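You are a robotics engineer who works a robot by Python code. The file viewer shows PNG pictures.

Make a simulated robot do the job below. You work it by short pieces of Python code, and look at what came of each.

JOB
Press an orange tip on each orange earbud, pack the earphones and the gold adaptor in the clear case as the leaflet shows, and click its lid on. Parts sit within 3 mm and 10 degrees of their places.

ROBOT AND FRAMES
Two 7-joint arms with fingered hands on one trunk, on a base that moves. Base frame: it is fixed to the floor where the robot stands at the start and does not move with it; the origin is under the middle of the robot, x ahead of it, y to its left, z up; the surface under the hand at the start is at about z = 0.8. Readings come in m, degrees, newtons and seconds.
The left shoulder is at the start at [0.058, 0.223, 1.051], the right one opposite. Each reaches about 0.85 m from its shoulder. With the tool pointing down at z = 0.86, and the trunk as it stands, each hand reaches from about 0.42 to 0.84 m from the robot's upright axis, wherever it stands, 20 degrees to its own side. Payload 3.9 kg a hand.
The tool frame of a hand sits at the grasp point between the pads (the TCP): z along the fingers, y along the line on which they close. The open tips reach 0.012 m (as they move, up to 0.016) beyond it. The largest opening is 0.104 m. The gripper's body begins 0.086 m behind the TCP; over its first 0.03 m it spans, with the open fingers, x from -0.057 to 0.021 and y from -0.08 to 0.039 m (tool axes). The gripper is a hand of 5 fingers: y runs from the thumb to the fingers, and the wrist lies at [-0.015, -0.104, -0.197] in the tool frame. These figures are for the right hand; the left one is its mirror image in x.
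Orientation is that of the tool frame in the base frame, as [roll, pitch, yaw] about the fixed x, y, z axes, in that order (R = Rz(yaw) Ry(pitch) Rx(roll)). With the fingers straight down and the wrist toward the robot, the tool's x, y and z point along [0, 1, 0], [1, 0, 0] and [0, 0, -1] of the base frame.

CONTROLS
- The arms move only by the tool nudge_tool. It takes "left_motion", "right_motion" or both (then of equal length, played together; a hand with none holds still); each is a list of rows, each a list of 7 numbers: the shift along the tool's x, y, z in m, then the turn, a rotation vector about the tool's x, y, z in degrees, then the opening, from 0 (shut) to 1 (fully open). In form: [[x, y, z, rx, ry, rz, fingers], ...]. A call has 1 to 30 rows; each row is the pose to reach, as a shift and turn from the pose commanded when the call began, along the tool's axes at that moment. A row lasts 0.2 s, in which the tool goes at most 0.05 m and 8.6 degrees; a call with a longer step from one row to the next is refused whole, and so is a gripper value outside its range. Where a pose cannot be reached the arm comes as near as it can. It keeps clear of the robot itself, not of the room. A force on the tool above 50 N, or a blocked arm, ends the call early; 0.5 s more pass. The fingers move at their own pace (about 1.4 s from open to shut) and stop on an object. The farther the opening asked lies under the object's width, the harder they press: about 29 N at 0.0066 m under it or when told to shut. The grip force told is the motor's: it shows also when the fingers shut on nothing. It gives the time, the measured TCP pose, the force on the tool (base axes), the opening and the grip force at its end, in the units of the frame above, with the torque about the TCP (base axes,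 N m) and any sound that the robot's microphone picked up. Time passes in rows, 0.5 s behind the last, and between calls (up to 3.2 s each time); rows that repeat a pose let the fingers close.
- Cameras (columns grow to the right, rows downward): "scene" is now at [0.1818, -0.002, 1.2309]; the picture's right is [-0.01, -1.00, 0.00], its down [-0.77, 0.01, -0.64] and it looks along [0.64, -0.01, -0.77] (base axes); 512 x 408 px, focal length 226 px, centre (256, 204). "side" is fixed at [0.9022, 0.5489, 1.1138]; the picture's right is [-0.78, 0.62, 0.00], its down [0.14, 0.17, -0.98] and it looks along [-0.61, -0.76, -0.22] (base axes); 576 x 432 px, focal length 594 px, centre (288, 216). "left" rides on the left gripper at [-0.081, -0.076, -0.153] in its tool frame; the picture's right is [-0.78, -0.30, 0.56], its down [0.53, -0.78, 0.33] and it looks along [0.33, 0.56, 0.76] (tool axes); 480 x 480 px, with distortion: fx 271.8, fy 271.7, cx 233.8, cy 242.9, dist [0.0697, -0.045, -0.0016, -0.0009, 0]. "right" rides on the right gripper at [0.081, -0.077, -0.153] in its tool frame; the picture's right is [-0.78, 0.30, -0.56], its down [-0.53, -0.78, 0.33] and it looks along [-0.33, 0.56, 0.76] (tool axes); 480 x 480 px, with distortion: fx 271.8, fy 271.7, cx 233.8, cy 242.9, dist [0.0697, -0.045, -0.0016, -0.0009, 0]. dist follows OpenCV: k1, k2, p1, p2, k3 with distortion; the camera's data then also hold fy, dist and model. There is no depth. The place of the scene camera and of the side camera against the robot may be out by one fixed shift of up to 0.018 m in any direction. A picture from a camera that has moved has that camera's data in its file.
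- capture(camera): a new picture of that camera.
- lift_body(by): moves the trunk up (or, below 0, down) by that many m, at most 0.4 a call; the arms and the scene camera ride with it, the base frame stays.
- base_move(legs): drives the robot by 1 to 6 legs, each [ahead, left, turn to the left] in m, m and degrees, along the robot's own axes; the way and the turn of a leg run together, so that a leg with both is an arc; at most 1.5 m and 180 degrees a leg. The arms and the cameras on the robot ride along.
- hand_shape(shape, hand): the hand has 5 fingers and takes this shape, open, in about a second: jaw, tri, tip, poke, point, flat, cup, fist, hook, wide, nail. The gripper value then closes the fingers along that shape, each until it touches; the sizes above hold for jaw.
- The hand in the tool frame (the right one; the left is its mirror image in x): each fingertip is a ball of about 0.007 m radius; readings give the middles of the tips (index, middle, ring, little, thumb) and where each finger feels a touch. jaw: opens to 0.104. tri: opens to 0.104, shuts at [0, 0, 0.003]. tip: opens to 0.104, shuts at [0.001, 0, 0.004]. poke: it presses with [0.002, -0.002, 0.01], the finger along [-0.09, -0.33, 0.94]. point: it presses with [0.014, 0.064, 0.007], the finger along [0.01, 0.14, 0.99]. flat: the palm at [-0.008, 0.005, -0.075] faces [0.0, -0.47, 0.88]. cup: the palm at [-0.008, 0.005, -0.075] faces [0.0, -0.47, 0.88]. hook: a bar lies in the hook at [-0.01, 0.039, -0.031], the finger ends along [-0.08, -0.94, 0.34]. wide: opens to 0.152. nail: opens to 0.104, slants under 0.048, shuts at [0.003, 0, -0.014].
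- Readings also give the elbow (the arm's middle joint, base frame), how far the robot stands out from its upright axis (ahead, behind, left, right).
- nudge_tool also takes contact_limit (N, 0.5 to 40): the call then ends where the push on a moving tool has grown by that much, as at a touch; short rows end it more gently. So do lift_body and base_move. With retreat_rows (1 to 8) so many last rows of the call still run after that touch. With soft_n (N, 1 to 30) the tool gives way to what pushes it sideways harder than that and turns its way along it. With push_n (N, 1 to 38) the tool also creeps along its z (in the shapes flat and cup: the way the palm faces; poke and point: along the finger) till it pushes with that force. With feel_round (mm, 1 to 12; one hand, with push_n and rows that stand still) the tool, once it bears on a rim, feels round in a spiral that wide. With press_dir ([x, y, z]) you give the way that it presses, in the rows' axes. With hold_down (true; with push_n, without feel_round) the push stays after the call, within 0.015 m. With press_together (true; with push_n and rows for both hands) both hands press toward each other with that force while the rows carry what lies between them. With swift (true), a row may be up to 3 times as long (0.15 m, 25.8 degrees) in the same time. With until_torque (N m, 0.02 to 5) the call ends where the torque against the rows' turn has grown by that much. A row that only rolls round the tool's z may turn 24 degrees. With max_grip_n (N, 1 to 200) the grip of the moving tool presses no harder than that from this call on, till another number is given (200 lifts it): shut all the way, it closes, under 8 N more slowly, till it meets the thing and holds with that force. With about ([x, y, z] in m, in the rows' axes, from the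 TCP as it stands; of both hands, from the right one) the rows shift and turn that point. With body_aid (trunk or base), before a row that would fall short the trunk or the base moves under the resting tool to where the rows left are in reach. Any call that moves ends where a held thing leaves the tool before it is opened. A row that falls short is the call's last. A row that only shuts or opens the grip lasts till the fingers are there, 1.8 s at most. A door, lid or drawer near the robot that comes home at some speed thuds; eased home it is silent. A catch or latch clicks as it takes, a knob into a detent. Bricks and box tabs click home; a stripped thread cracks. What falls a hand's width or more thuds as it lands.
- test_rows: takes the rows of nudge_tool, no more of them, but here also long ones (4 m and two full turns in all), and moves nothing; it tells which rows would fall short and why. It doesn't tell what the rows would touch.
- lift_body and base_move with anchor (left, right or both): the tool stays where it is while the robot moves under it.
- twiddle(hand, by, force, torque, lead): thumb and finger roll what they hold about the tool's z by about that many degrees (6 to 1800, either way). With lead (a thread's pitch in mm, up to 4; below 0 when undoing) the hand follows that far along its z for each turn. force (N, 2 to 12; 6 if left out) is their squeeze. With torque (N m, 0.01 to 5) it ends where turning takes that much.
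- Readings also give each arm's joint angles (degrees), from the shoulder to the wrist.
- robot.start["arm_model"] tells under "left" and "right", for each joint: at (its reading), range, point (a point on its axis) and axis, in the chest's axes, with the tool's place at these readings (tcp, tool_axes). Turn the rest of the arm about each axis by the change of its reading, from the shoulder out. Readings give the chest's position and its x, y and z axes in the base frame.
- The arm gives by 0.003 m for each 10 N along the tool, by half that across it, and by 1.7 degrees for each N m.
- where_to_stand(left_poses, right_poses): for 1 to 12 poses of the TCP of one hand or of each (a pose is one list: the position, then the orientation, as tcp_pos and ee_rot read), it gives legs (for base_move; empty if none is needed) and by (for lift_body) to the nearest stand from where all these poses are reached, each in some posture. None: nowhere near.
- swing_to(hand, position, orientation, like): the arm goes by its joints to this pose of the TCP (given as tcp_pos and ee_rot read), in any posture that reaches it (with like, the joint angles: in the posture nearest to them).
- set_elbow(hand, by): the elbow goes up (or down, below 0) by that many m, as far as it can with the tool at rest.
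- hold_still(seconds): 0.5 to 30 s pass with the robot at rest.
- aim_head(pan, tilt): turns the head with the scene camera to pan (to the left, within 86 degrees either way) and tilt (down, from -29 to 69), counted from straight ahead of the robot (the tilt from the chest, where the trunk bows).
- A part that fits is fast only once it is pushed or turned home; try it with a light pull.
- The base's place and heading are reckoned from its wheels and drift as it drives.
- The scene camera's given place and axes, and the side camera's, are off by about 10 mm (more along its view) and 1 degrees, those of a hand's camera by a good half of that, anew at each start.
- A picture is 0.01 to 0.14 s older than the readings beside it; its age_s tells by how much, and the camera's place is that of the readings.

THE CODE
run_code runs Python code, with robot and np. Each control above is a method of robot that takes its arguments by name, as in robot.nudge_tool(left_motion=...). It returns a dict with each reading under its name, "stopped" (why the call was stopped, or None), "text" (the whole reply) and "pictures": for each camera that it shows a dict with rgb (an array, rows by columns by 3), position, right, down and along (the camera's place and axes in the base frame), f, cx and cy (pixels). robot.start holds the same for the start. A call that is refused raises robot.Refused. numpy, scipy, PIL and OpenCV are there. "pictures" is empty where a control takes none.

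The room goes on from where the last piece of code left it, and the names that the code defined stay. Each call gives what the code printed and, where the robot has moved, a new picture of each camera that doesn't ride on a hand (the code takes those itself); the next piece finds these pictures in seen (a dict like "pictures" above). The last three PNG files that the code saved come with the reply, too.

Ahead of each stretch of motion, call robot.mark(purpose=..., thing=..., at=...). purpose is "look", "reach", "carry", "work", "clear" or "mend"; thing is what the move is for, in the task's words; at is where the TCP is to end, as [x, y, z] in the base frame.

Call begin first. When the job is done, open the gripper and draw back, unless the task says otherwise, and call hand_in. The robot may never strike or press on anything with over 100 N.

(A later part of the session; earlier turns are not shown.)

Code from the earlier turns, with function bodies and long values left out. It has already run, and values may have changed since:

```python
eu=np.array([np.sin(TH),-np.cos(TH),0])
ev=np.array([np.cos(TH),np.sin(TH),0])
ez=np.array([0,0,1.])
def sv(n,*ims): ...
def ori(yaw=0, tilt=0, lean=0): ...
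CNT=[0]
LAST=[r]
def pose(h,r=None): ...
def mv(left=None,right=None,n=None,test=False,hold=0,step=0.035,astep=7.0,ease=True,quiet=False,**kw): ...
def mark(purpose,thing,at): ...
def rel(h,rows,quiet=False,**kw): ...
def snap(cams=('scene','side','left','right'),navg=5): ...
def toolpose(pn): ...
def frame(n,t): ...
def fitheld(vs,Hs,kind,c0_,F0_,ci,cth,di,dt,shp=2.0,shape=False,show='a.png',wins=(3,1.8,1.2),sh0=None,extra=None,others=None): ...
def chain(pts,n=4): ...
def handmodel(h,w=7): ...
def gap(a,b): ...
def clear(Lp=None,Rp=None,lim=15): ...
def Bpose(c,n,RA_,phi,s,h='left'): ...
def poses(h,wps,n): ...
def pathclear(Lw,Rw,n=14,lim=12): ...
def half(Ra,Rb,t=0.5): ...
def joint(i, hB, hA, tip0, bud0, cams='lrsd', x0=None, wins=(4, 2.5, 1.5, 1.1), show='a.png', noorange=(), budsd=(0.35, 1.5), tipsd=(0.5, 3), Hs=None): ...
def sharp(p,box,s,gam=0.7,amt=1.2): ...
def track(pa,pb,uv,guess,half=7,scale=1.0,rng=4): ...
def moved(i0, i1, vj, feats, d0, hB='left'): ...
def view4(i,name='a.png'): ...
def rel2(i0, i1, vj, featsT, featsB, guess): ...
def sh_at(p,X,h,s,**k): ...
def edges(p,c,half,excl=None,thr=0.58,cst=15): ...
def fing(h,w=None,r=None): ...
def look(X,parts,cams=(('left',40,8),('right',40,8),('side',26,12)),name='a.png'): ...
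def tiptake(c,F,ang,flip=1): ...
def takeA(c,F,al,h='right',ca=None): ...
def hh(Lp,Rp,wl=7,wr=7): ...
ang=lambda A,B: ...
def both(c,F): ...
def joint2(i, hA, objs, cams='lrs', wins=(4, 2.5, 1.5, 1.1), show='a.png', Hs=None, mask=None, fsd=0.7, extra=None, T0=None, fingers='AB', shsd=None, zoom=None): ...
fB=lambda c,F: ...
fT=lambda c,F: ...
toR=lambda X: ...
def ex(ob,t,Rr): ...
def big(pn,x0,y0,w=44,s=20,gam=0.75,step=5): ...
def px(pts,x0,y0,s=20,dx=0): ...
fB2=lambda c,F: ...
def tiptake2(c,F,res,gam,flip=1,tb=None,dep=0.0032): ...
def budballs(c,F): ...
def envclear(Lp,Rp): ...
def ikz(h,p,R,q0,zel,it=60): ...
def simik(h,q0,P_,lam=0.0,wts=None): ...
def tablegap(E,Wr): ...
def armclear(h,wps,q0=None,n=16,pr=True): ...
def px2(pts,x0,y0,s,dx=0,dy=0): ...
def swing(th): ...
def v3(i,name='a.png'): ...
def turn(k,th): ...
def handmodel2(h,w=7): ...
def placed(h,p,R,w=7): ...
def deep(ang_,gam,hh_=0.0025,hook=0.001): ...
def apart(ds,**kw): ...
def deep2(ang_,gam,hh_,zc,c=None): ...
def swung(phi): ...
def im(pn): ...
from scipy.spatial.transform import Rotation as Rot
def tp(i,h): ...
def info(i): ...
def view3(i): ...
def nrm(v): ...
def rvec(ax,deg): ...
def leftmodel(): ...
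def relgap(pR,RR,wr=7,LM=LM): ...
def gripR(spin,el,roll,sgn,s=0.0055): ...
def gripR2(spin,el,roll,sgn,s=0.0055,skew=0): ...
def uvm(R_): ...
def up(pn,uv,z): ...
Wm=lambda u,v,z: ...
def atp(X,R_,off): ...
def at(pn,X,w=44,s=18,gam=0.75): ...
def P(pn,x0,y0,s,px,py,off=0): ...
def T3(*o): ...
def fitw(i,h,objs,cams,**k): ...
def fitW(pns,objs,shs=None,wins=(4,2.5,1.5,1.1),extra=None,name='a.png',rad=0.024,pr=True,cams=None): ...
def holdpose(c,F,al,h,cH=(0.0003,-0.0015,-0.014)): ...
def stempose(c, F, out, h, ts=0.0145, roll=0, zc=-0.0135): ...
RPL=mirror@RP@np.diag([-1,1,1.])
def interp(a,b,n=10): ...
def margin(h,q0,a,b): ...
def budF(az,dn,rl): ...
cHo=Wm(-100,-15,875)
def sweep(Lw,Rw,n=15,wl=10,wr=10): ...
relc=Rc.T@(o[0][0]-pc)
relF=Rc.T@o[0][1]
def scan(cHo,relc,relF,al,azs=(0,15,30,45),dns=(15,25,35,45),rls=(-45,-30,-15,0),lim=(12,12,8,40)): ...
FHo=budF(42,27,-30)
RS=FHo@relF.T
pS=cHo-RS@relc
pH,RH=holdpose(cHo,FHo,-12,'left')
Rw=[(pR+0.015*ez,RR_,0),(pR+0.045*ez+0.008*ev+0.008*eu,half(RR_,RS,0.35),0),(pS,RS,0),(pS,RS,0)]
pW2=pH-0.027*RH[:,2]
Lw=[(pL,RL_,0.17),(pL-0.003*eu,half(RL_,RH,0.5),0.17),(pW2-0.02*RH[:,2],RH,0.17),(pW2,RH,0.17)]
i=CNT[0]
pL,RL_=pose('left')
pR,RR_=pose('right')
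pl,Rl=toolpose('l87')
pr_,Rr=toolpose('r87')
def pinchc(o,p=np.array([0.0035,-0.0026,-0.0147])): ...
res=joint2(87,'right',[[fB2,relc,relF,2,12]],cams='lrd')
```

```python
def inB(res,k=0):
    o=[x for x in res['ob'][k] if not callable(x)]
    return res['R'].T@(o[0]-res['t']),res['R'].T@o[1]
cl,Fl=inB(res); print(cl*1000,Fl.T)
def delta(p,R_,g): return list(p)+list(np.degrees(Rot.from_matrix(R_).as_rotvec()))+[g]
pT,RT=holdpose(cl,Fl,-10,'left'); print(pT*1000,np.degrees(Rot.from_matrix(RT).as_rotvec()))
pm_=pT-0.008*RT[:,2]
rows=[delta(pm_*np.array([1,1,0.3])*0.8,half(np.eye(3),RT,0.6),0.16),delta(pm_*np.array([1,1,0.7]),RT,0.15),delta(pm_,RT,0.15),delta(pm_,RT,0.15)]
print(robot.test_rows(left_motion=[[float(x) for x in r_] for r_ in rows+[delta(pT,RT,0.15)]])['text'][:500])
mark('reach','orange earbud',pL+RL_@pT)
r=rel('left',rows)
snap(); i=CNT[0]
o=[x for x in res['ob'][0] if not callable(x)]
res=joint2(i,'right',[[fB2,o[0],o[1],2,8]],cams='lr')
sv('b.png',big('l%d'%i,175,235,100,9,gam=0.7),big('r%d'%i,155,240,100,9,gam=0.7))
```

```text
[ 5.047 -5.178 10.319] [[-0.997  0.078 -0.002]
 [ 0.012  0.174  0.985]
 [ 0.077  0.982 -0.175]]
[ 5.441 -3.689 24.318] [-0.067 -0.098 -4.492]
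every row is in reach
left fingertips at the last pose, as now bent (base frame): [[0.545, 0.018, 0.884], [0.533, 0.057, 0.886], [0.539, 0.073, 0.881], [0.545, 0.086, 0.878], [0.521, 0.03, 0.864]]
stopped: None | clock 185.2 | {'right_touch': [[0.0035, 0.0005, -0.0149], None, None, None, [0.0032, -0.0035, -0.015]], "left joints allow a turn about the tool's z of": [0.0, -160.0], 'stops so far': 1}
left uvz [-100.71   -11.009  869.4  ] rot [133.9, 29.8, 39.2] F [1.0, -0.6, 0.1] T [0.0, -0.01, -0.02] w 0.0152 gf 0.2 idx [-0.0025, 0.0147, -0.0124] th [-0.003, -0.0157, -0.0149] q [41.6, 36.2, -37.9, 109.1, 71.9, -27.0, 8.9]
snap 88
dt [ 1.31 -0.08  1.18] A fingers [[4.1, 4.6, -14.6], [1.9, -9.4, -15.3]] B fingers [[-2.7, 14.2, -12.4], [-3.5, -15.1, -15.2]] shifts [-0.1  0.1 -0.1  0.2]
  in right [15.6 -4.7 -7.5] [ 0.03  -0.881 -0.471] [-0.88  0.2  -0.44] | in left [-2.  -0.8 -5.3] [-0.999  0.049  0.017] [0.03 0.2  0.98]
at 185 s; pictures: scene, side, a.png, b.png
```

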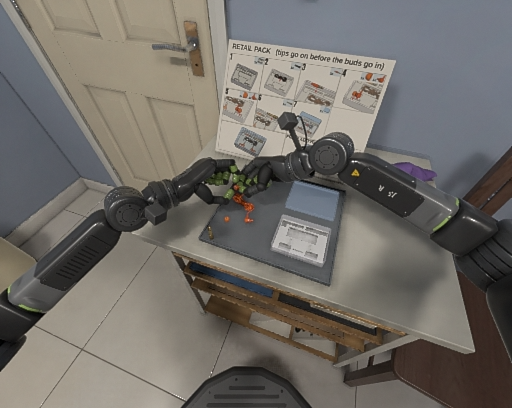

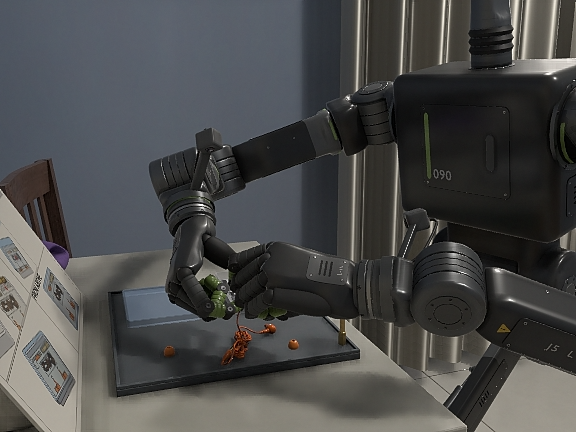

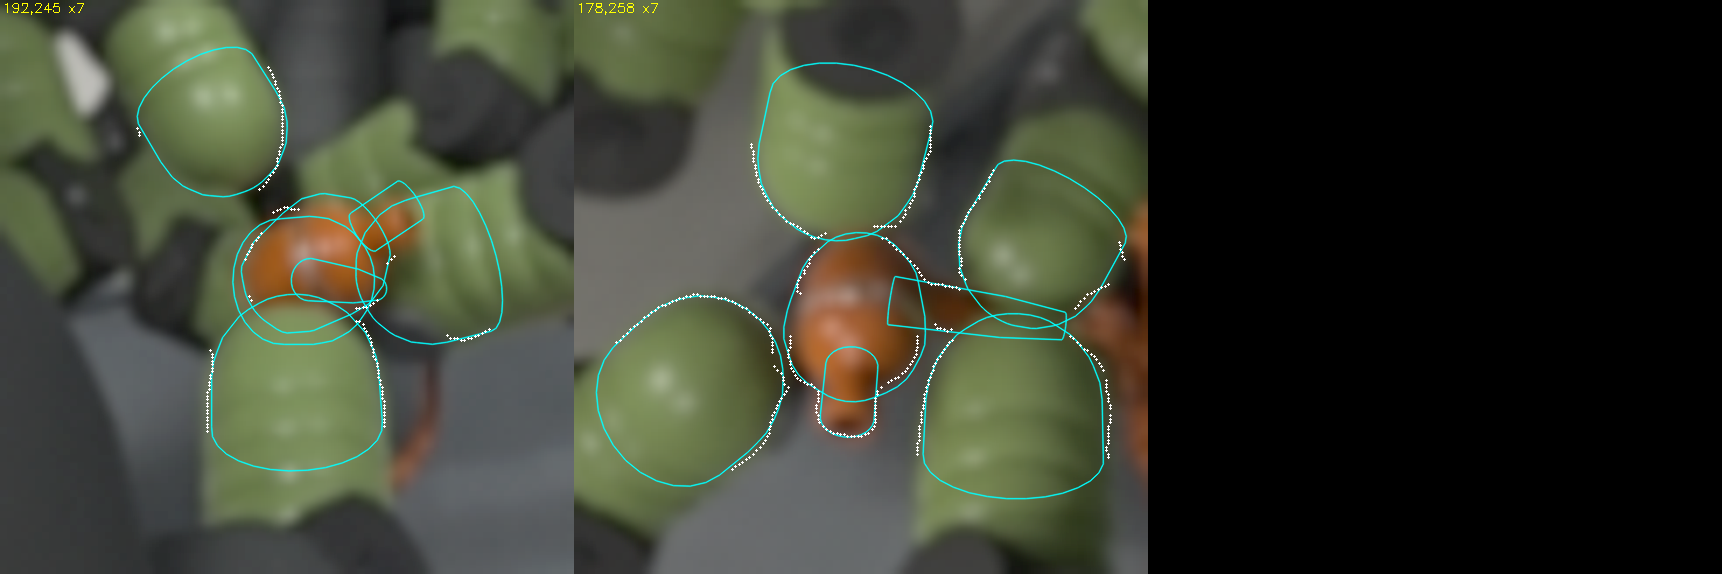

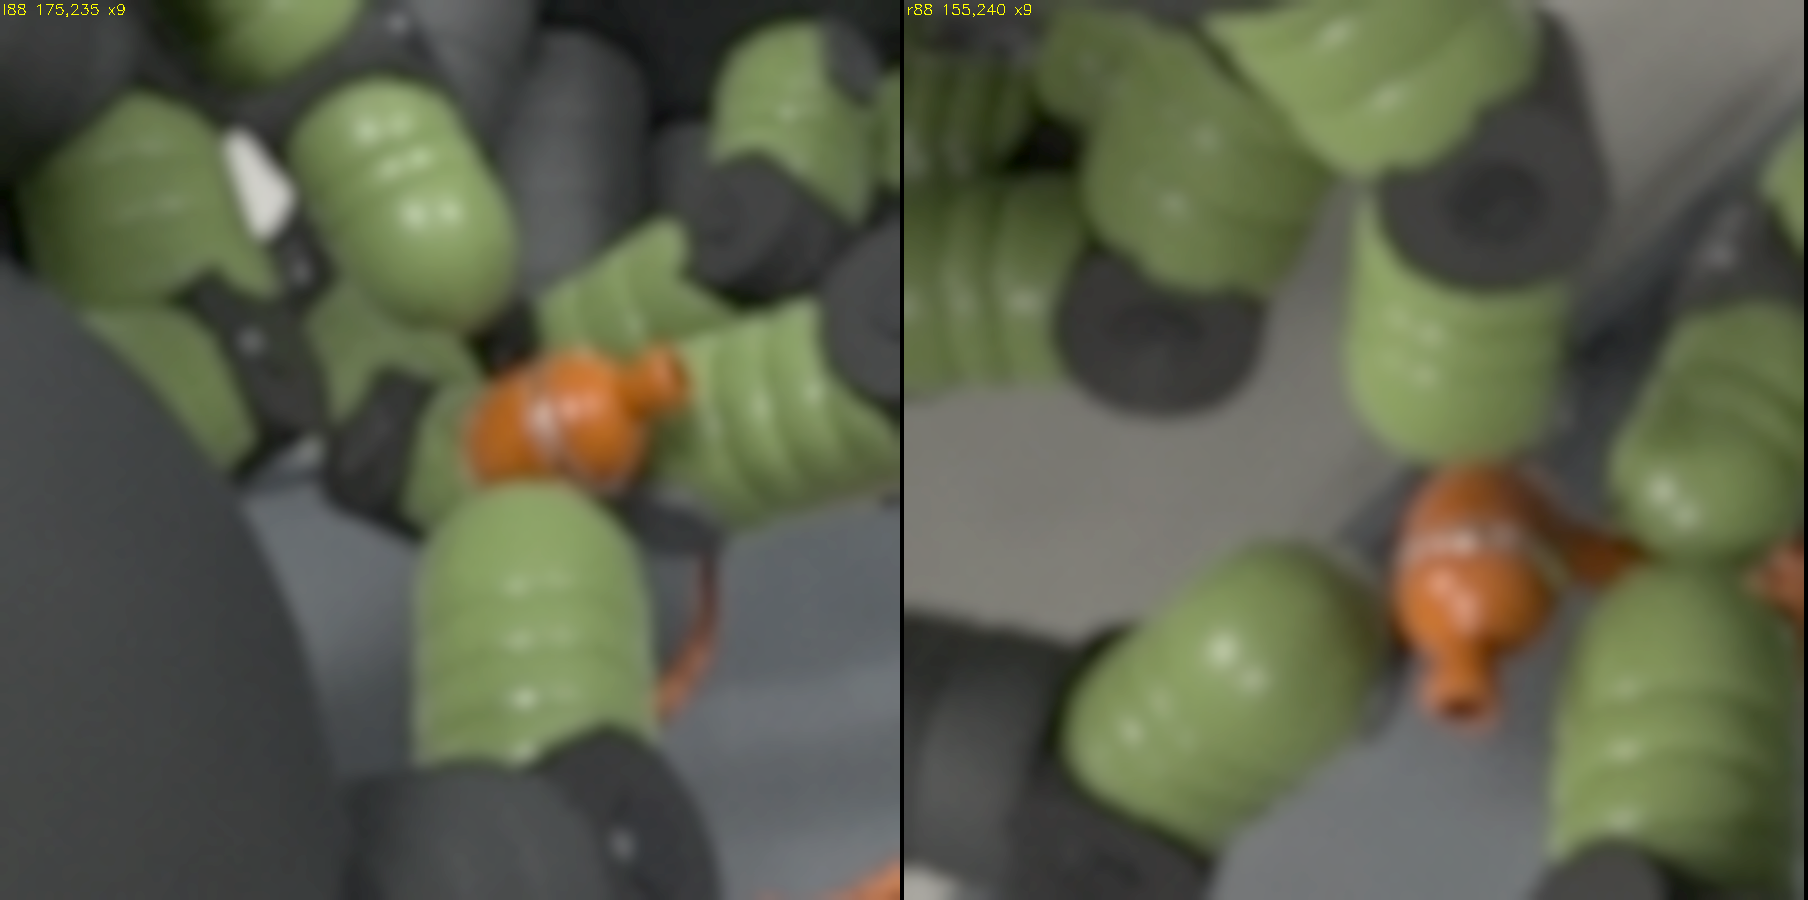

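```python
d=np.array([-0.0014,0.0003,0.0087])
rows=[list(d*k)+[0,0,0,0.14] for k in (0.5,1,1)]+[list(d)+[0,0,0,0]]*3
r=rel('left',rows,max_grip_n=8)
snap(); i=CNT[0]; info(i)
o=[x for x in res['ob'][0] if not callable(x)]
res=joint2(i,'right',[[fB2,o[0],o[1],2,8]],cams='lr')
sv('b.png',big('l%d'%i,185,245,80,11,gam=0.7),big('r%d'%i,165,250,80,11,gam=0.7))
```

```text
stopped: None | clock 187.5 | {'left_mean force': [0.67, -0.47, -0.12], 'left_touch': [[-0.0037, 0.0049, -0.0134], None, None, None, [-0.0031, -0.007, -0.0165]], 'right_mean force': [-0.58, 0.14, 0.05], 'right_touch': [[0.0024, -0.0002, -0.0135], None, None, None, [0.0026, -0.0037, -0.0139]], "left joints allow a turn about the tool's z of": [0.0, -160.0], 'stops so far': 1}
left uvz [-94.44   -9.495 864.5  ] rot [133.9, 29.8, 39.2] F [0.8, -0.9, 0.4] T [0.01, -0.03, -0.02] w 0.007 gf 7.8 idx [-0.0036, 0.0106, -0.0143] th [-0.0026, -0.0118, -0.0163] q [41.3, 34.9, -38.4, 108.5, 70.1, -26.7, 9.4]
snap 89
89 w 0.007 0.0 gf 7.8 7.2
   Rtouch [0.0024, -0.0002, -0.0135] [0.0026, -0.0037, -0.0139] Rtips [0.0046, 0.0041, -0.0138] [0.0028, -0.01, -0.0154]
   Ltouch [-0.0037, 0.0049, -0.0134] [-0.0031, -0.007, -0.0165] Ltips [-0.0036, 0.0106, -0.0143] [-0.0026, -0.0118, -0.0163]
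   pinch->bud in L [ 1.726  4.252 15.204] 15.9
   F on L in L [-0.154  1.103  0.609] F on R in R [ 0.28  -1.369  1.144] TL [0.01, -0.03, -0.02] TR [0.01, -0.03, -0.02]
dt [ 1.83  0.06 -0.6 ] A fingers [[4.6, 4.2, -13.9], [2.4, -9.2, -16.0]] B fingers [[-4.0, 10.6, -14.3], [-2.9, -12.1, -15.7]] shifts [-0.2 -0.1 -0.2  0.2]
  in right [15.9 -4.1 -8.4] [ 0.059 -0.951 -0.303] [-0.85  0.11 -0.52] | in left [ -0.2  -0.5 -14.6] [-0.991 -0.116 -0.066] [-0.09  0.24  0.97]
at 187 s; pictures: scene, side, a.png, b.png
```

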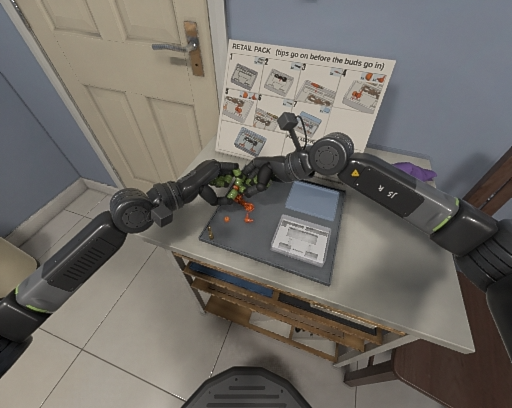

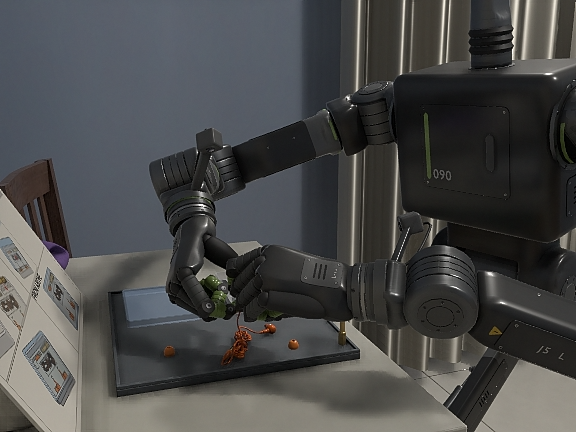

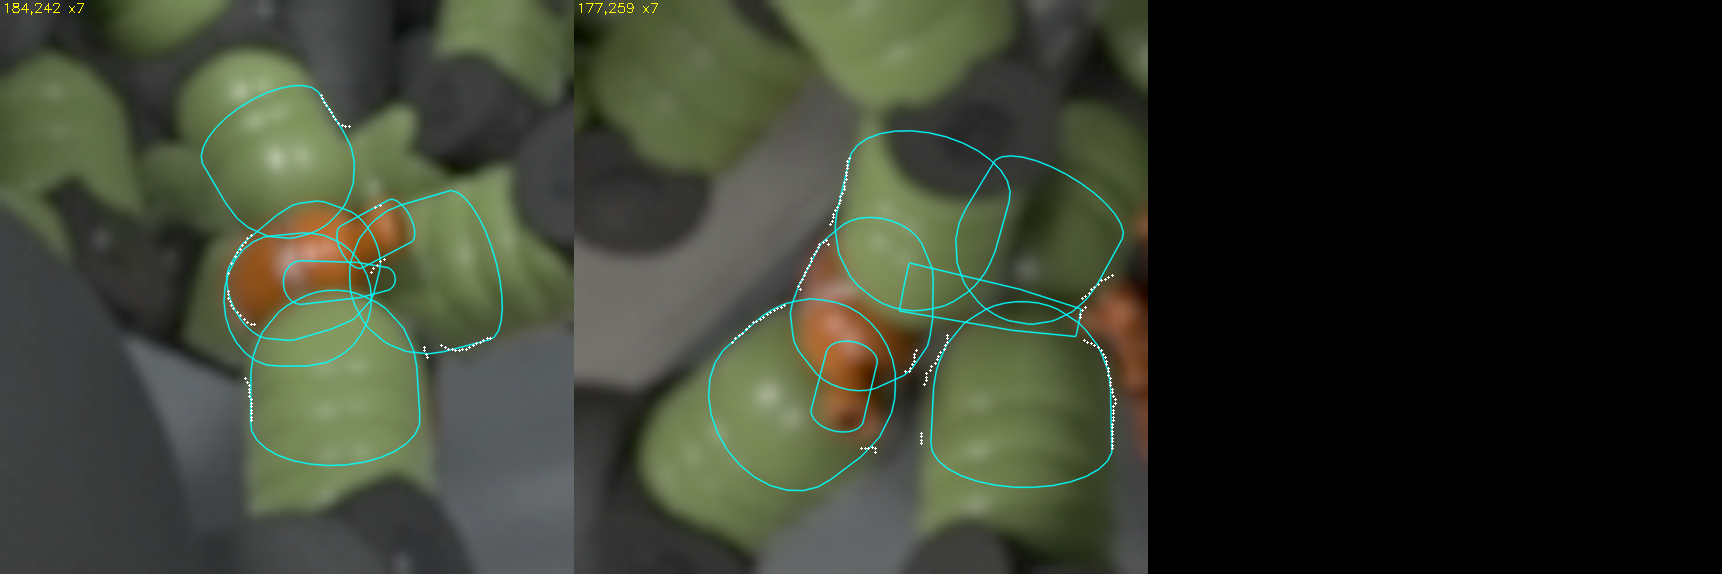

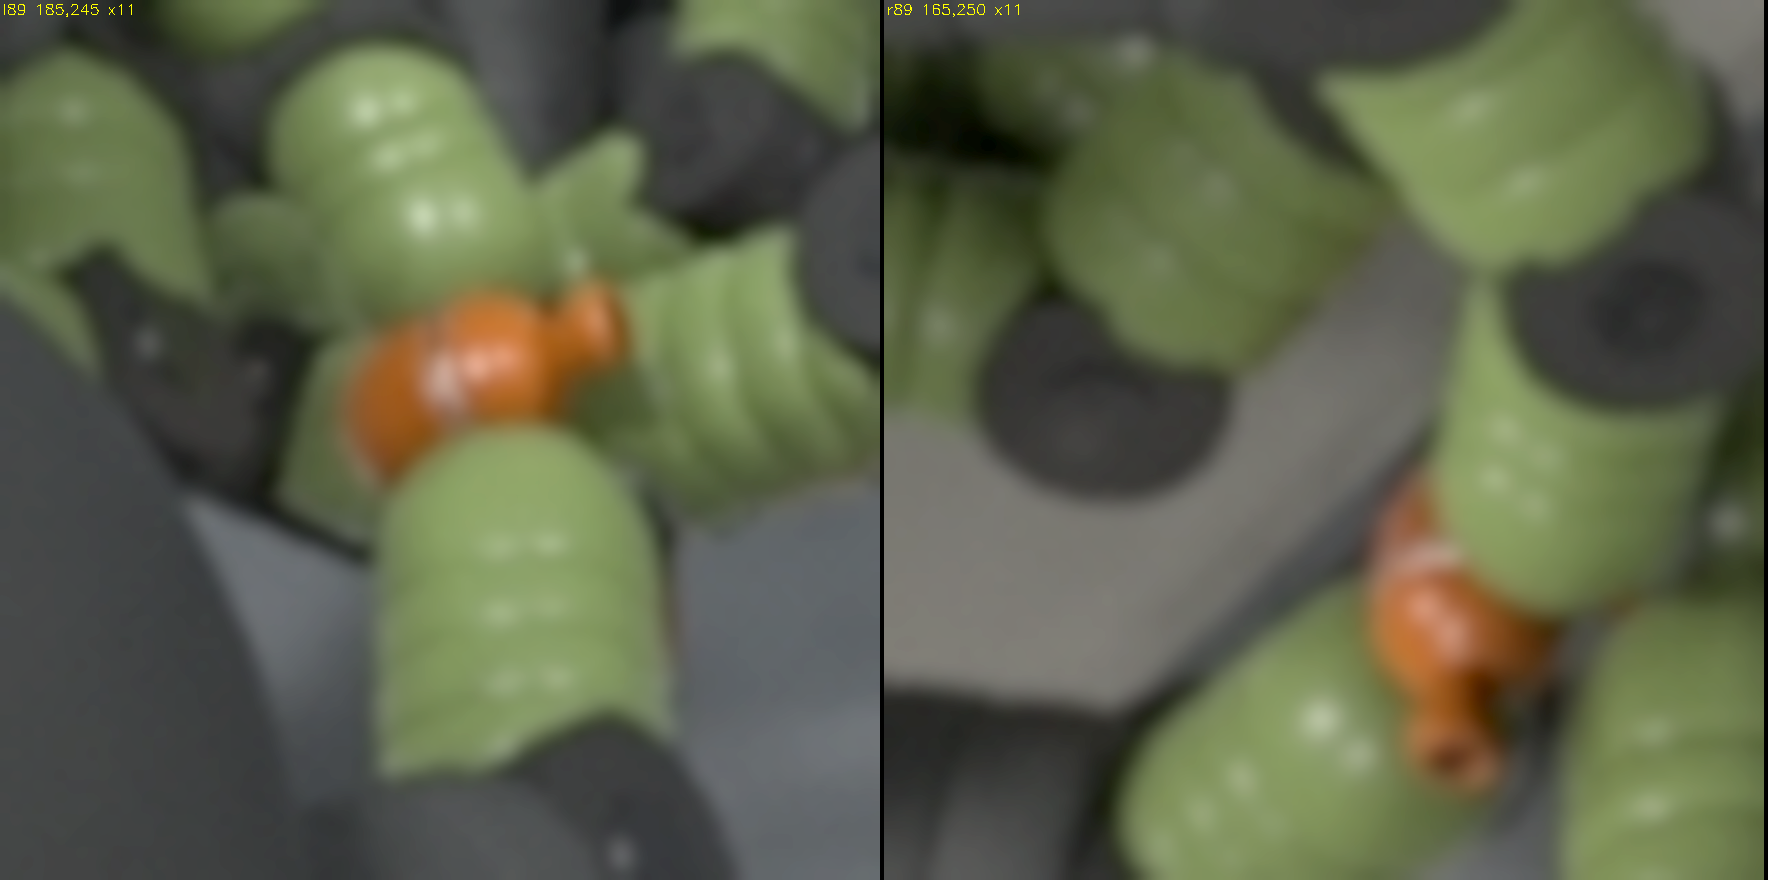

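```python
cInL,FInL=inB(res)
cTR=np.array([0.0034,-0.0025,-0.0068])
def tippose(c,n,RA,phi,s,h='right',cT=None):
    cT=cTR*[1 if h=='right' else -1,1,1] if cT is None else cT
    z=-n; y0=nrm(RA[:,2]-(RA[:,2]@n)*n); y=rvec(n,phi)@y0; R_=np.c_[np.cross(y,z),y,z]
    return c+s*n-R_@cT,R_
I3=np.eye(3)
for phi in range(-180,180,15):
    p,R_=tippose(cInL,FInL[:,0],I3,phi,0.009)
    print(phi,[(float(a),k) for a,k in hh((np.zeros(3),I3),(p,R_),6,7)], 'yR world',uvm(RPL@R_)[1])
```

```text
-180 [(3.2, 'Lindex-Rtnail'), (3.5, 'Ltnail-Rtnail'), (3.6, 'Lthumb-Rinail')] yR world [-0.68 -0.13  0.72]
-165 [(1.8, 'Lthumb-Rinail'), (2.1, 'Lindex-Rtnail'), (3.5, 'Lthumb-Rindex')] yR world [-0.63 -0.38  0.68]
-150 [(0.1, 'Lthumb-Rinail'), (1.3, 'Lindex-Rtnail'), (1.8, 'Lthumb-Rindex')] yR world [-0.53 -0.61  0.59]
-135 [(-1.3, 'Lthumb-Rinail'), (0.2, 'Lthumb-Rindex'), (1.0, 'Lindex-Rtnail')] yR world [-0.4  -0.79  0.46]
-120 [(-2.4, 'Lthumb-Rinail'), (-2.1, 'Lthumb-Rindex'), (0.9, 'Lindex-Rtnail')] yR world [-0.25 -0.92  0.3 ]
-105 [(-4.3, 'Lthumb-Rindex'), (-3.3, 'Lthumb-Rinail'), (0.9, 'Lindex-Rtnail')] yR world [-0.07 -0.99  0.11]
-90 [(-4.8, 'Lthumb-Rindex'), (-3.3, 'Lthumb-Rinail'), (1.0, 'Lindex-Rtnail')] yR world [ 0.11 -0.99 -0.07]
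-75 [(-3.1, 'Lthumb-Rinail'), (-2.7, 'Lthumb-Rindex'), (0.4, 'Ltnail-Rinail')] yR world [ 0.28 -0.92 -0.26]
-60 [(-2.2, 'Lthumb-Rinail'), (-1.0, 'Lthumb-Rindex'), (0.8, 'Ltnail-Rinail')] yR world [ 0.43 -0.79 -0.43]
-45 [(-1.3, 'Lthumb-Rinail'), (0.4, 'Lthumb-Rindex'), (0.7, 'Ltnail-Rinail')] yR world [ 0.56 -0.61 -0.56]
-30 [(0.2, 'Lthumb-Rinail'), (1.2, 'Ltnail-Rinail'), (2.1, 'Lthumb-Rindex')] yR world [ 0.64 -0.38 -0.66]
-15 [(1.5, 'Ltnail-Rinail'), (2.0, 'Lthumb-Rinail'), (3.1, 'Ltnail-Rindex')] yR world [ 0.68 -0.13 -0.72]
0 [(1.8, 'Lthumb-Rtnail'), (2.6, 'Ltnail-Rinail'), (3.8, 'Linail-Rinail')] yR world [ 0.68  0.13 -0.72]
15 [(0.3, 'Lthumb-Rtnail'), (2.3, 'Lthumb-Rthumb'), (3.0, 'Linail-Rinail')] yR world [ 0.63  0.38 -0.68]
30 [(-0.8, 'Lthumb-Rtnail'), (0.9, 'Lthumb-Rthumb'), (1.8, 'Lindex-Rinail')] yR world [ 0.53  0.61 -0.59]
45 [(-2.0, 'Lthumb-Rthumb'), (-1.6, 'Lthumb-Rtnail'), (0.8, 'Lindex-Rinail')] yR world [ 0.4   0.79 -0.46]
60 [(-4.9, 'Lthumb-Rthumb'), (-2.4, 'Lthumb-Rtnail'), (0.3, 'Lindex-Rinail')] yR world [ 0.25  0.92 -0.3 ]
75 [(-4.9, 'Lthumb-Rthumb'), (-2.6, 'Lthumb-Rtnail'), (0.5, 'Lindex-Rinail')] yR world [ 0.07  0.99 -0.11]
90 [(-4.5, 'Lthumb-Rthumb'), (-2.5, 'Lthumb-Rtnail'), (0.3, 'Lindex-Rinail')] yR world [-0.11  0.99  0.07]
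105 [(-2.5, 'Lthumb-Rtnail'), (-1.4, 'Lthumb-Rthumb'), (0.3, 'Lindex-Rinail')] yR world [-0.28  0.92  0.26]
120 [(-1.5, 'Lthumb-Rtnail'), (-0.3, 'Lthumb-Rthumb'), (0.4, 'Lindex-Rinail')] yR world [-0.43  0.79  0.43]
135 [(-0.2, 'Lthumb-Rtnail'), (1.0, 'Lindex-Rinail'), (1.0, 'Lthumb-Rthumb')] yR world [-0.56  0.61  0.56]
150 [(0.8, 'Lthumb-Rtnail'), (2.0, 'Ltnail-Rtnail'), (2.2, 'Lindex-Rinail')] yR world [-0.64  0.38  0.66]
165 [(2.1, 'Lthumb-Rtnail'), (2.4, 'Ltnail-Rtnail'), (3.6, 'Lindex-Rinail')] yR world [-0.68  0.13  0.72]
at 187 s; pictures: none, as the robot has not moved
```

```python
cT1=Wm(-107.6,-64.4,808.1)
Rpk=ori(50); ppk=cT1-Rpk@cTR
qR=np.array(LAST[0]['right_joint angles']); qL=np.array(LAST[0]['left_joint angles'])
m=margin('right',qR,pose('right'),(ppk,Rpk)); print(m); qpk=m[3]
def holderR(az,el,roll):
    # n: azimuth from +u, elevation; roll 0 = z_L in the vertical plane through n, pointing down
    n_=rvec(ez,az)@(np.cos(np.radians(el))*eu+np.sin(np.radians(el))*ez)
    z=rvec(n_,roll)@nrm(-ez+ez@n_*n_); x=-n_
    return np.c_[x,np.cross(z,x),z]
n_=-pose('left')[1][:,0]; print('now az',np.degrees(np.arctan2(n_@ev,n_@eu)),'el',np.degrees(np.arcsin(n_[2])))
cP=Wm(-95,-10,872)
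for az in (-45,-25,-5,15):
  for el in (40,50,60):
    for roll in (-30,0,30):
      RH=holderR(az,el,roll); pH=cP-RH@cInL
      mL=margin('left',qL,pose('left'),(pH,RH))
      if mL[0]<12 or mL[2]<40: continue
      for phi in (180,0):
        p,R_=tippose(cP,RH@FInL[:,0],RH,phi,0.009)
        e=envclear((pH,RH),(p,R_))
        mR=margin('right',qpk,(ppk,Rpk),(p,R_))
        if mR[0]>12 and mR[2]>40 and e>10:
            print(az,el,roll,phi,'turnL',round(ang(pose('left')[1],RH)),'turnR',round(ang(Rpk,R_)),np.round(mL[:3]).tolist(),np.round(mR[:3]).tolist(),round(e))
```

```text
(np.float64(32.473885444660056), np.float64(32.473885444660056), np.float64(88.28165133714077), array([  89.317,   21.025,  -88.041,  106.661, -131.526,   71.177, -118.765]))
now az -30.099999999999998 el 29.799999999999997
-25 50 30 180 turnL 24 turnR 58 [36.0, 44.0, 55.0] [14.0, 14.0, 129.0] 42
-25 60 0 180 turnL 52 turnR 30 [38.0, 42.0, 60.0] [13.0, 13.0, 136.0] 30
-5 50 0 180 turnL 40 turnR 49 [36.0, 49.0, 60.0] [22.0, 22.0, 123.0] 39
-5 60 -30 180 turnL 66 turnR 24 [29.0, 29.0, 63.0] [23.0, 23.0, 128.0] 20
15 40 -30 180 turnL 61 turnR 49 [33.0, 33.0, 65.0] [19.0, 19.0, 98.0] 33
15 40 30 0 turnL 39 turnR 108 [22.0, 22.0, 56.0] [21.0, 21.0, 80.0] 33
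at 187 s; pictures: none, as the robot has not moved
```

```python
RHp=holderR(-3,48,0)
for yaw in (50,70):
    Rpk=ori(yaw); ppk=cT1-Rpk@cTR
    print('yaw',yaw,margin('right',qR,pose('right'),(ppk,Rpk))[:3])
    for u,v,z in ((-105,10,876),(-120,15,876),(-105,30,876),(-120,30,876),(-135,20,876),(-140,0,876),(-100,45,876)):
        pH=Wm(u,v,z)-RHp@cInL
        print('  ',u,v,z,hh((pH,RHp),(ppk,Rpk),7,14)[0],hh((pH,RHp),(ppk+0.03*ez,Rpk),7,14)[0],round(envclear((pH,RHp),None)))
sv('a.png',at('d89',Wm(-90,-10,830),110,8),at('s89',Wm(-90,-10,830),70,13))
```

```text
yaw 50 (np.float64(32.473885444660056), np.float64(32.473885444660056), np.float64(88.28165133714077))
Traceback (most recent call last):
  File "code196", line 7, in <module>
    print('  ',u,v,z,hh((pH,RHp),(ppk,Rpk),7,14)[0],hh((pH,RHp),(ppk+0.03*ez,Rpk),7,14)[0],round(envclear((pH,RHp),None)))
                                                                                                 ~~~~~~~~^^^^^^^^^^^^^^^
  File "code100", line 6, in envclear
    M=np.vstack(list(placed(h,*P_).values())); U=UV(M[:,:3]); k=(U[:,0]>0.013-M[:,3])&(U[:,0]<0.125+M[:,3])&(U[:,1]>-0.104-M[:,3])&(U[:,1]<-0.018+M[:,3])
                     ~~~~~~^^^^^^^
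TypeError: Value after * must be an iterable, not NoneType
at 187 s; pictures: none, as the robot has not moved
```

```python
for yaw in (50,70):
    Rpk=ori(yaw); ppk=cT1-Rpk@cTR
    print('yaw',yaw,np.round(margin('right',qR,pose('right'),(ppk,Rpk))[:3]))
    for u,v,z in ((-105,10,876),(-120,15,876),(-105,30,876),(-120,30,876),(-135,20,876),(-140,0,876),(-100,45,876)):
        pH=Wm(u,v,z)-RHp@cInL
        print('  ',u,v,z,hh((pH,RHp),(ppk,Rpk),7,14)[0],hh((pH,RHp),(ppk+0.03*ez,Rpk),7,14)[0],round(envclear((pH,RHp),(ppk+0.03*ez,Rpk))))
sv('a.png',at('d89',Wm(-90,-10,830),110,8),at('s89',Wm(-90,-10,830),70,13))
```

```text
yaw 50 [32. 32. 88.]
   -105 10 876 (np.float64(-17.0), 'Lthumb-Rpalm') (np.float64(-13.1), 'Lthumb-Rcurl') 30
   -120 15 876 (np.float64(-10.0), 'Lthumb-Rcurl') (np.float64(-13.6), 'Lthumb-Rcurl') 30
   -105 30 876 (np.float64(-10.5), 'Lthumb-Rcurl') (np.float64(-11.9), 'Lthumb-Rcurl') 30
   -120 30 876 (np.float64(-0.1), 'Lthumb-Rcurl') (np.float64(-3.2), 'Lthumb-Rcurl') 30
   -135 20 876 (np.float64(5.1), 'Lthumb-Rcurl') (np.float64(2.1), 'Lthumb-Rcurl') 30
   -140 0 876 (np.float64(-5.4), 'Lthumb-Rindex') (np.float64(-13.0), 'Lthumb-Rindex') 30
   -100 45 876 (np.float64(0.4), 'Lthumb-Rcurl') (np.float64(-1.1), 'Lthumb-Rcurl') 30
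yaw 70 [26. 26. 86.]
   -105 10 876 (np.float64(-19.4), 'Lthumb-Rpalm') (np.float64(-17.7), 'Lthumb-Rcurl') 30
   -120 15 876 (np.float64(-16.8), 'Lthumb-Rcurl') (np.float64(-16.2), 'Lthumb-Rcurl') 30
   -105 30 876 (np.float64(-18.0), 'Lthumb-Rcurl') (np.float64(-16.9), 'Lthumb-Rcurl') 30
   -120 30 876 (np.float64(-12.4), 'Lthumb-Rcurl') (np.float64(-12.9), 'Lthumb-Rcurl') 30
   -135 20 876 (np.float64(-4.5), 'Lthumb-Rcurl') (np.float64(-7.2), 'Lthumb-Rcurl') 30
   -140 0 876 (np.float64(-6.5), 'Lthumb-Rcurl') (np.float64(-10.2), 'Lthumb-Rcurl') 30
   -100 45 876 (np.float64(-6.7), 'Lthumb-Rpalm') (np.float64(-8.4), 'Lthumb-Rcurl') 30
at 187 s; pictures: a.png
```

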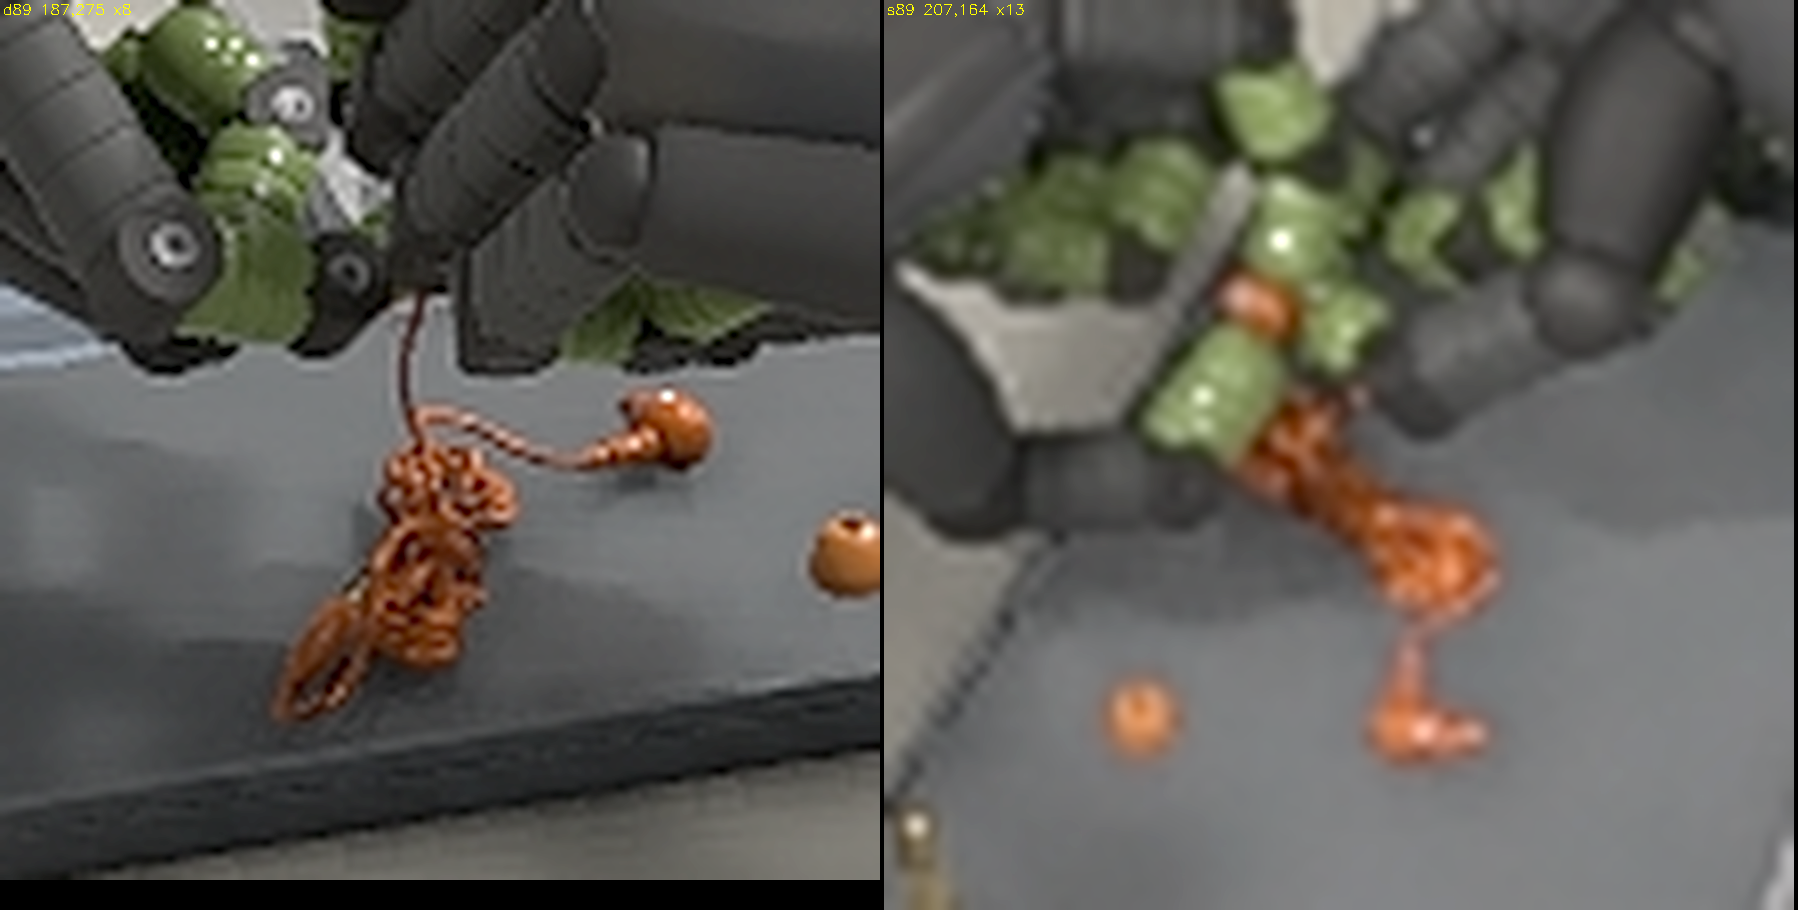

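```python
for yaw in (0,20,35):
    Rpk=ori(yaw); ppk=cT1-Rpk@cTR
    print('yaw',yaw,np.round(margin('right',qR,pose('right'),(ppk,Rpk))[:3]))
    for az in (-3,-25,-45):
        Rw_=holderR(az,48,0); line=[]
        for u,v,z in ((-105,15,876),(-120,15,876),(-105,30,876),(-120,30,876),(-135,20,876)):
            pH=Wm(u,v,z)-Rw_@cInL
            a=min(hh((pH,Rw_),(ppk,Rpk),7,14)[0],hh((pH,Rw_),(ppk+0.03*ez,Rpk),7,14)[0]); line.append('%d %s'%a)
        print('  az',az,line,np.round(margin('left',qL,pose('left'),(pH,Rw_))[:3]))
```

```text
yaw 0 [13. 13. 94.]
  az -3 ['-14 Lthumb-Rindex', '-3 Lthumb-Rindex', '0 Lthumb-Rindex', '4 Lthumb-Rindex', '11 Lthumb-Rindex'] [37. 52. 60.]
  az -25 ['-6 Lthumb-Rindex', '7 Lthumb-Rindex', '5 Lthumb-Rindex', '14 Lthumb-Rindex', '22 Ltnail-Rindex'] [38. 39. 61.]
  az -45 ['3 Lthumb-Rindex', '13 Ltnail-Rindex', '15 Lthumb-Rindex', '25 Lthumb-Rindex', '27 Ltnail-Rindex'] [20. 20. 62.]
yaw 20 [25. 25. 92.]
  az -3 ['-15 Lthumb-Rindex', '-11 Lthumb-Rindex', '-2 Lthumb-Rindex', '1 Lthumb-Rindex', '0 Lthumb-Rindex'] [37. 52. 60.]
  az -25 ['-8 Lthumb-Rindex', '-4 Lthumb-Rindex', '5 Lthumb-Rindex', '7 Lthumb-Rindex', '10 Lthumb-Rindex'] [38. 39. 61.]
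  az -45 ['-2 Lthumb-Rindex', '5 Lthumb-Rindex', '12 Lthumb-Rindex', '17 Lthumb-Rindex', '18 Ltnail-Rindex'] [20. 20. 62.]
yaw 35 [29. 29. 90.]
  az -3 ['-15 Lthumb-Rcurl', '-10 Lthumb-Rindex', '-4 Lthumb-Rcurl', '4 Lthumb-Rindex', '-1 Lthumb-Rindex'] [37. 52. 60.]
  az -25 ['-4 Lthumb-Rcurl', '-3 Lthumb-Rindex', '3 Lthumb-Rcurl', '11 Lthumb-Rindex', '6 Lthumb-Rindex'] [38. 39. 61.]
  az -45 ['3 Ltnail-Rcurl', '4 Lthumb-Rindex', '14 Lthumb-Rcurl', '18 Lthumb-Rindex', '16 Lthumb-Rindex'] [20. 20. 62.]
at 187 s; pictures: none, as the robot has not moved
```

```python
Rpk=ori(12); ppk=cT1-Rpk@cTR
RLw=holderR(-32,48,0); pLw=Wm(-125,30,876)-RLw@cInL
pR,RR_=pose('right'); pL,RL_=pose('left')
back=-RR_[:,2]*0.9-RR_[:,0]*0.4
Rw=[(pR,RR_,0.1),(pR,RR_,0.1),(pR+0.012*back,RR_,0.11),(pR+0.035*back,RR_,0.13),(Wm(-50,-45,880),half(RR_,Rpk,0.45),0.16),(Wm(-75,-66,850),half(RR_,Rpk,0.9),0.16),(ppk+0.026*ez,Rpk,0.16)]
Lw=[(pL,RL_,0)]*3+[(pL,RL_,0),(pL+0.6*(pLw-pL),half(RL_,RLw,0.5),0),(pLw,RLw,0),(pLw,RLw,0)]
armclear('right',Rw,n=21); armclear('left',Lw,n=21); sweep(Lw,Rw,n=28,wl=7,wr=11)
```

```text
right forearm-table min 82 (row 0) end 167 | margin min 18 end 18 | elbow z end 1.030 [  96.   10.  -91.  103. -130.   97.  -80.]
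left forearm-table min 53 (row 0) end 97 | margin min 32 end 32 | elbow z end 0.941 [ 77.  17. -49.  52. 106. -82. -10.]
hands [4, 9, 14, 20, 20, 19, 17, 17, 17, 18, 21, 26, 32, 39, 38, 37, 37, 36, 36, 35, 35, 35, 35, 34, 29, 24, 20, 17] Linail-Rthumb
env [23, 25, 27, 29, 33, 37, 41, 44, 45, 46, 47, 48, 49, 50, 51, 52, 53, 54, 55, 54, 53, 51, 50, 46, 38, 31, 25, 20]
at 187 s; pictures: none, as the robot has not moved
```

```python
mark('reach','orange tip',ppk)
r=mv(Lw,Rw,n=25)
snap(); i=CNT[0]
o=fitW(['r%d'%i,'d%d'%i],[(fT,cT1,frame(ez,eu),2,1)],shs=[0.1,3],rad=0.014,extra=lambda o:(o[0][0][2]-0.8085)*1000/0.4)
sv('b.png',big('l%d'%i,185,245,80,11,gam=0.7),big('r%d'%i,130,215,140,6.3,gam=0.7))
```

```text
stopped: None | clock 193.0 | {'left_touch': [[-0.0024, 0.0051, -0.0127], None, None, None, [-0.0039, -0.0062, -0.0154]], "left joints allow a turn about the tool's z of": [30.0, -110.0], "right joints allow a turn about the tool's z of": [290.0, -70.0], 'stops so far': 1}
left uvz [-115.317   26.232  866.9  ] rot [-179.9, 47.9, 37.2] F [-0.3, -0.2, -0.5] T [0.02, -0.02, 0.04] w 0.0066 gf 7.9 idx [-0.0034, 0.0099, -0.013] th [-0.0043, -0.012, -0.0163] q [76.8, 16.7, -47.8, 52.6, 105.4, -83.1, -10.0]
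right uvz [-104.317  -61.44   826.2  ] rot [-179.9, 0.2, 81.4] F [-0.2, 0.4, -0.1] T [0.0, 0.0, -0.01] w 0.0153 gf 0.0 idx [0.0036, 0.0154, -0.0129] th [0.0009, -0.0155, -0.0146] q [95.5, 10.1, -90.5, 103.8, -130.5, 97.4, -80.2]
snap 90
  fit [-106.8  -65.6  808.6] [[0.0, -0.0, 1.0], [1.0, 0.0, -0.0]]
  shifts [-0.   0.  -0.3 -0.6]
at 193 s; pictures: scene, side, a.png, b.png
```

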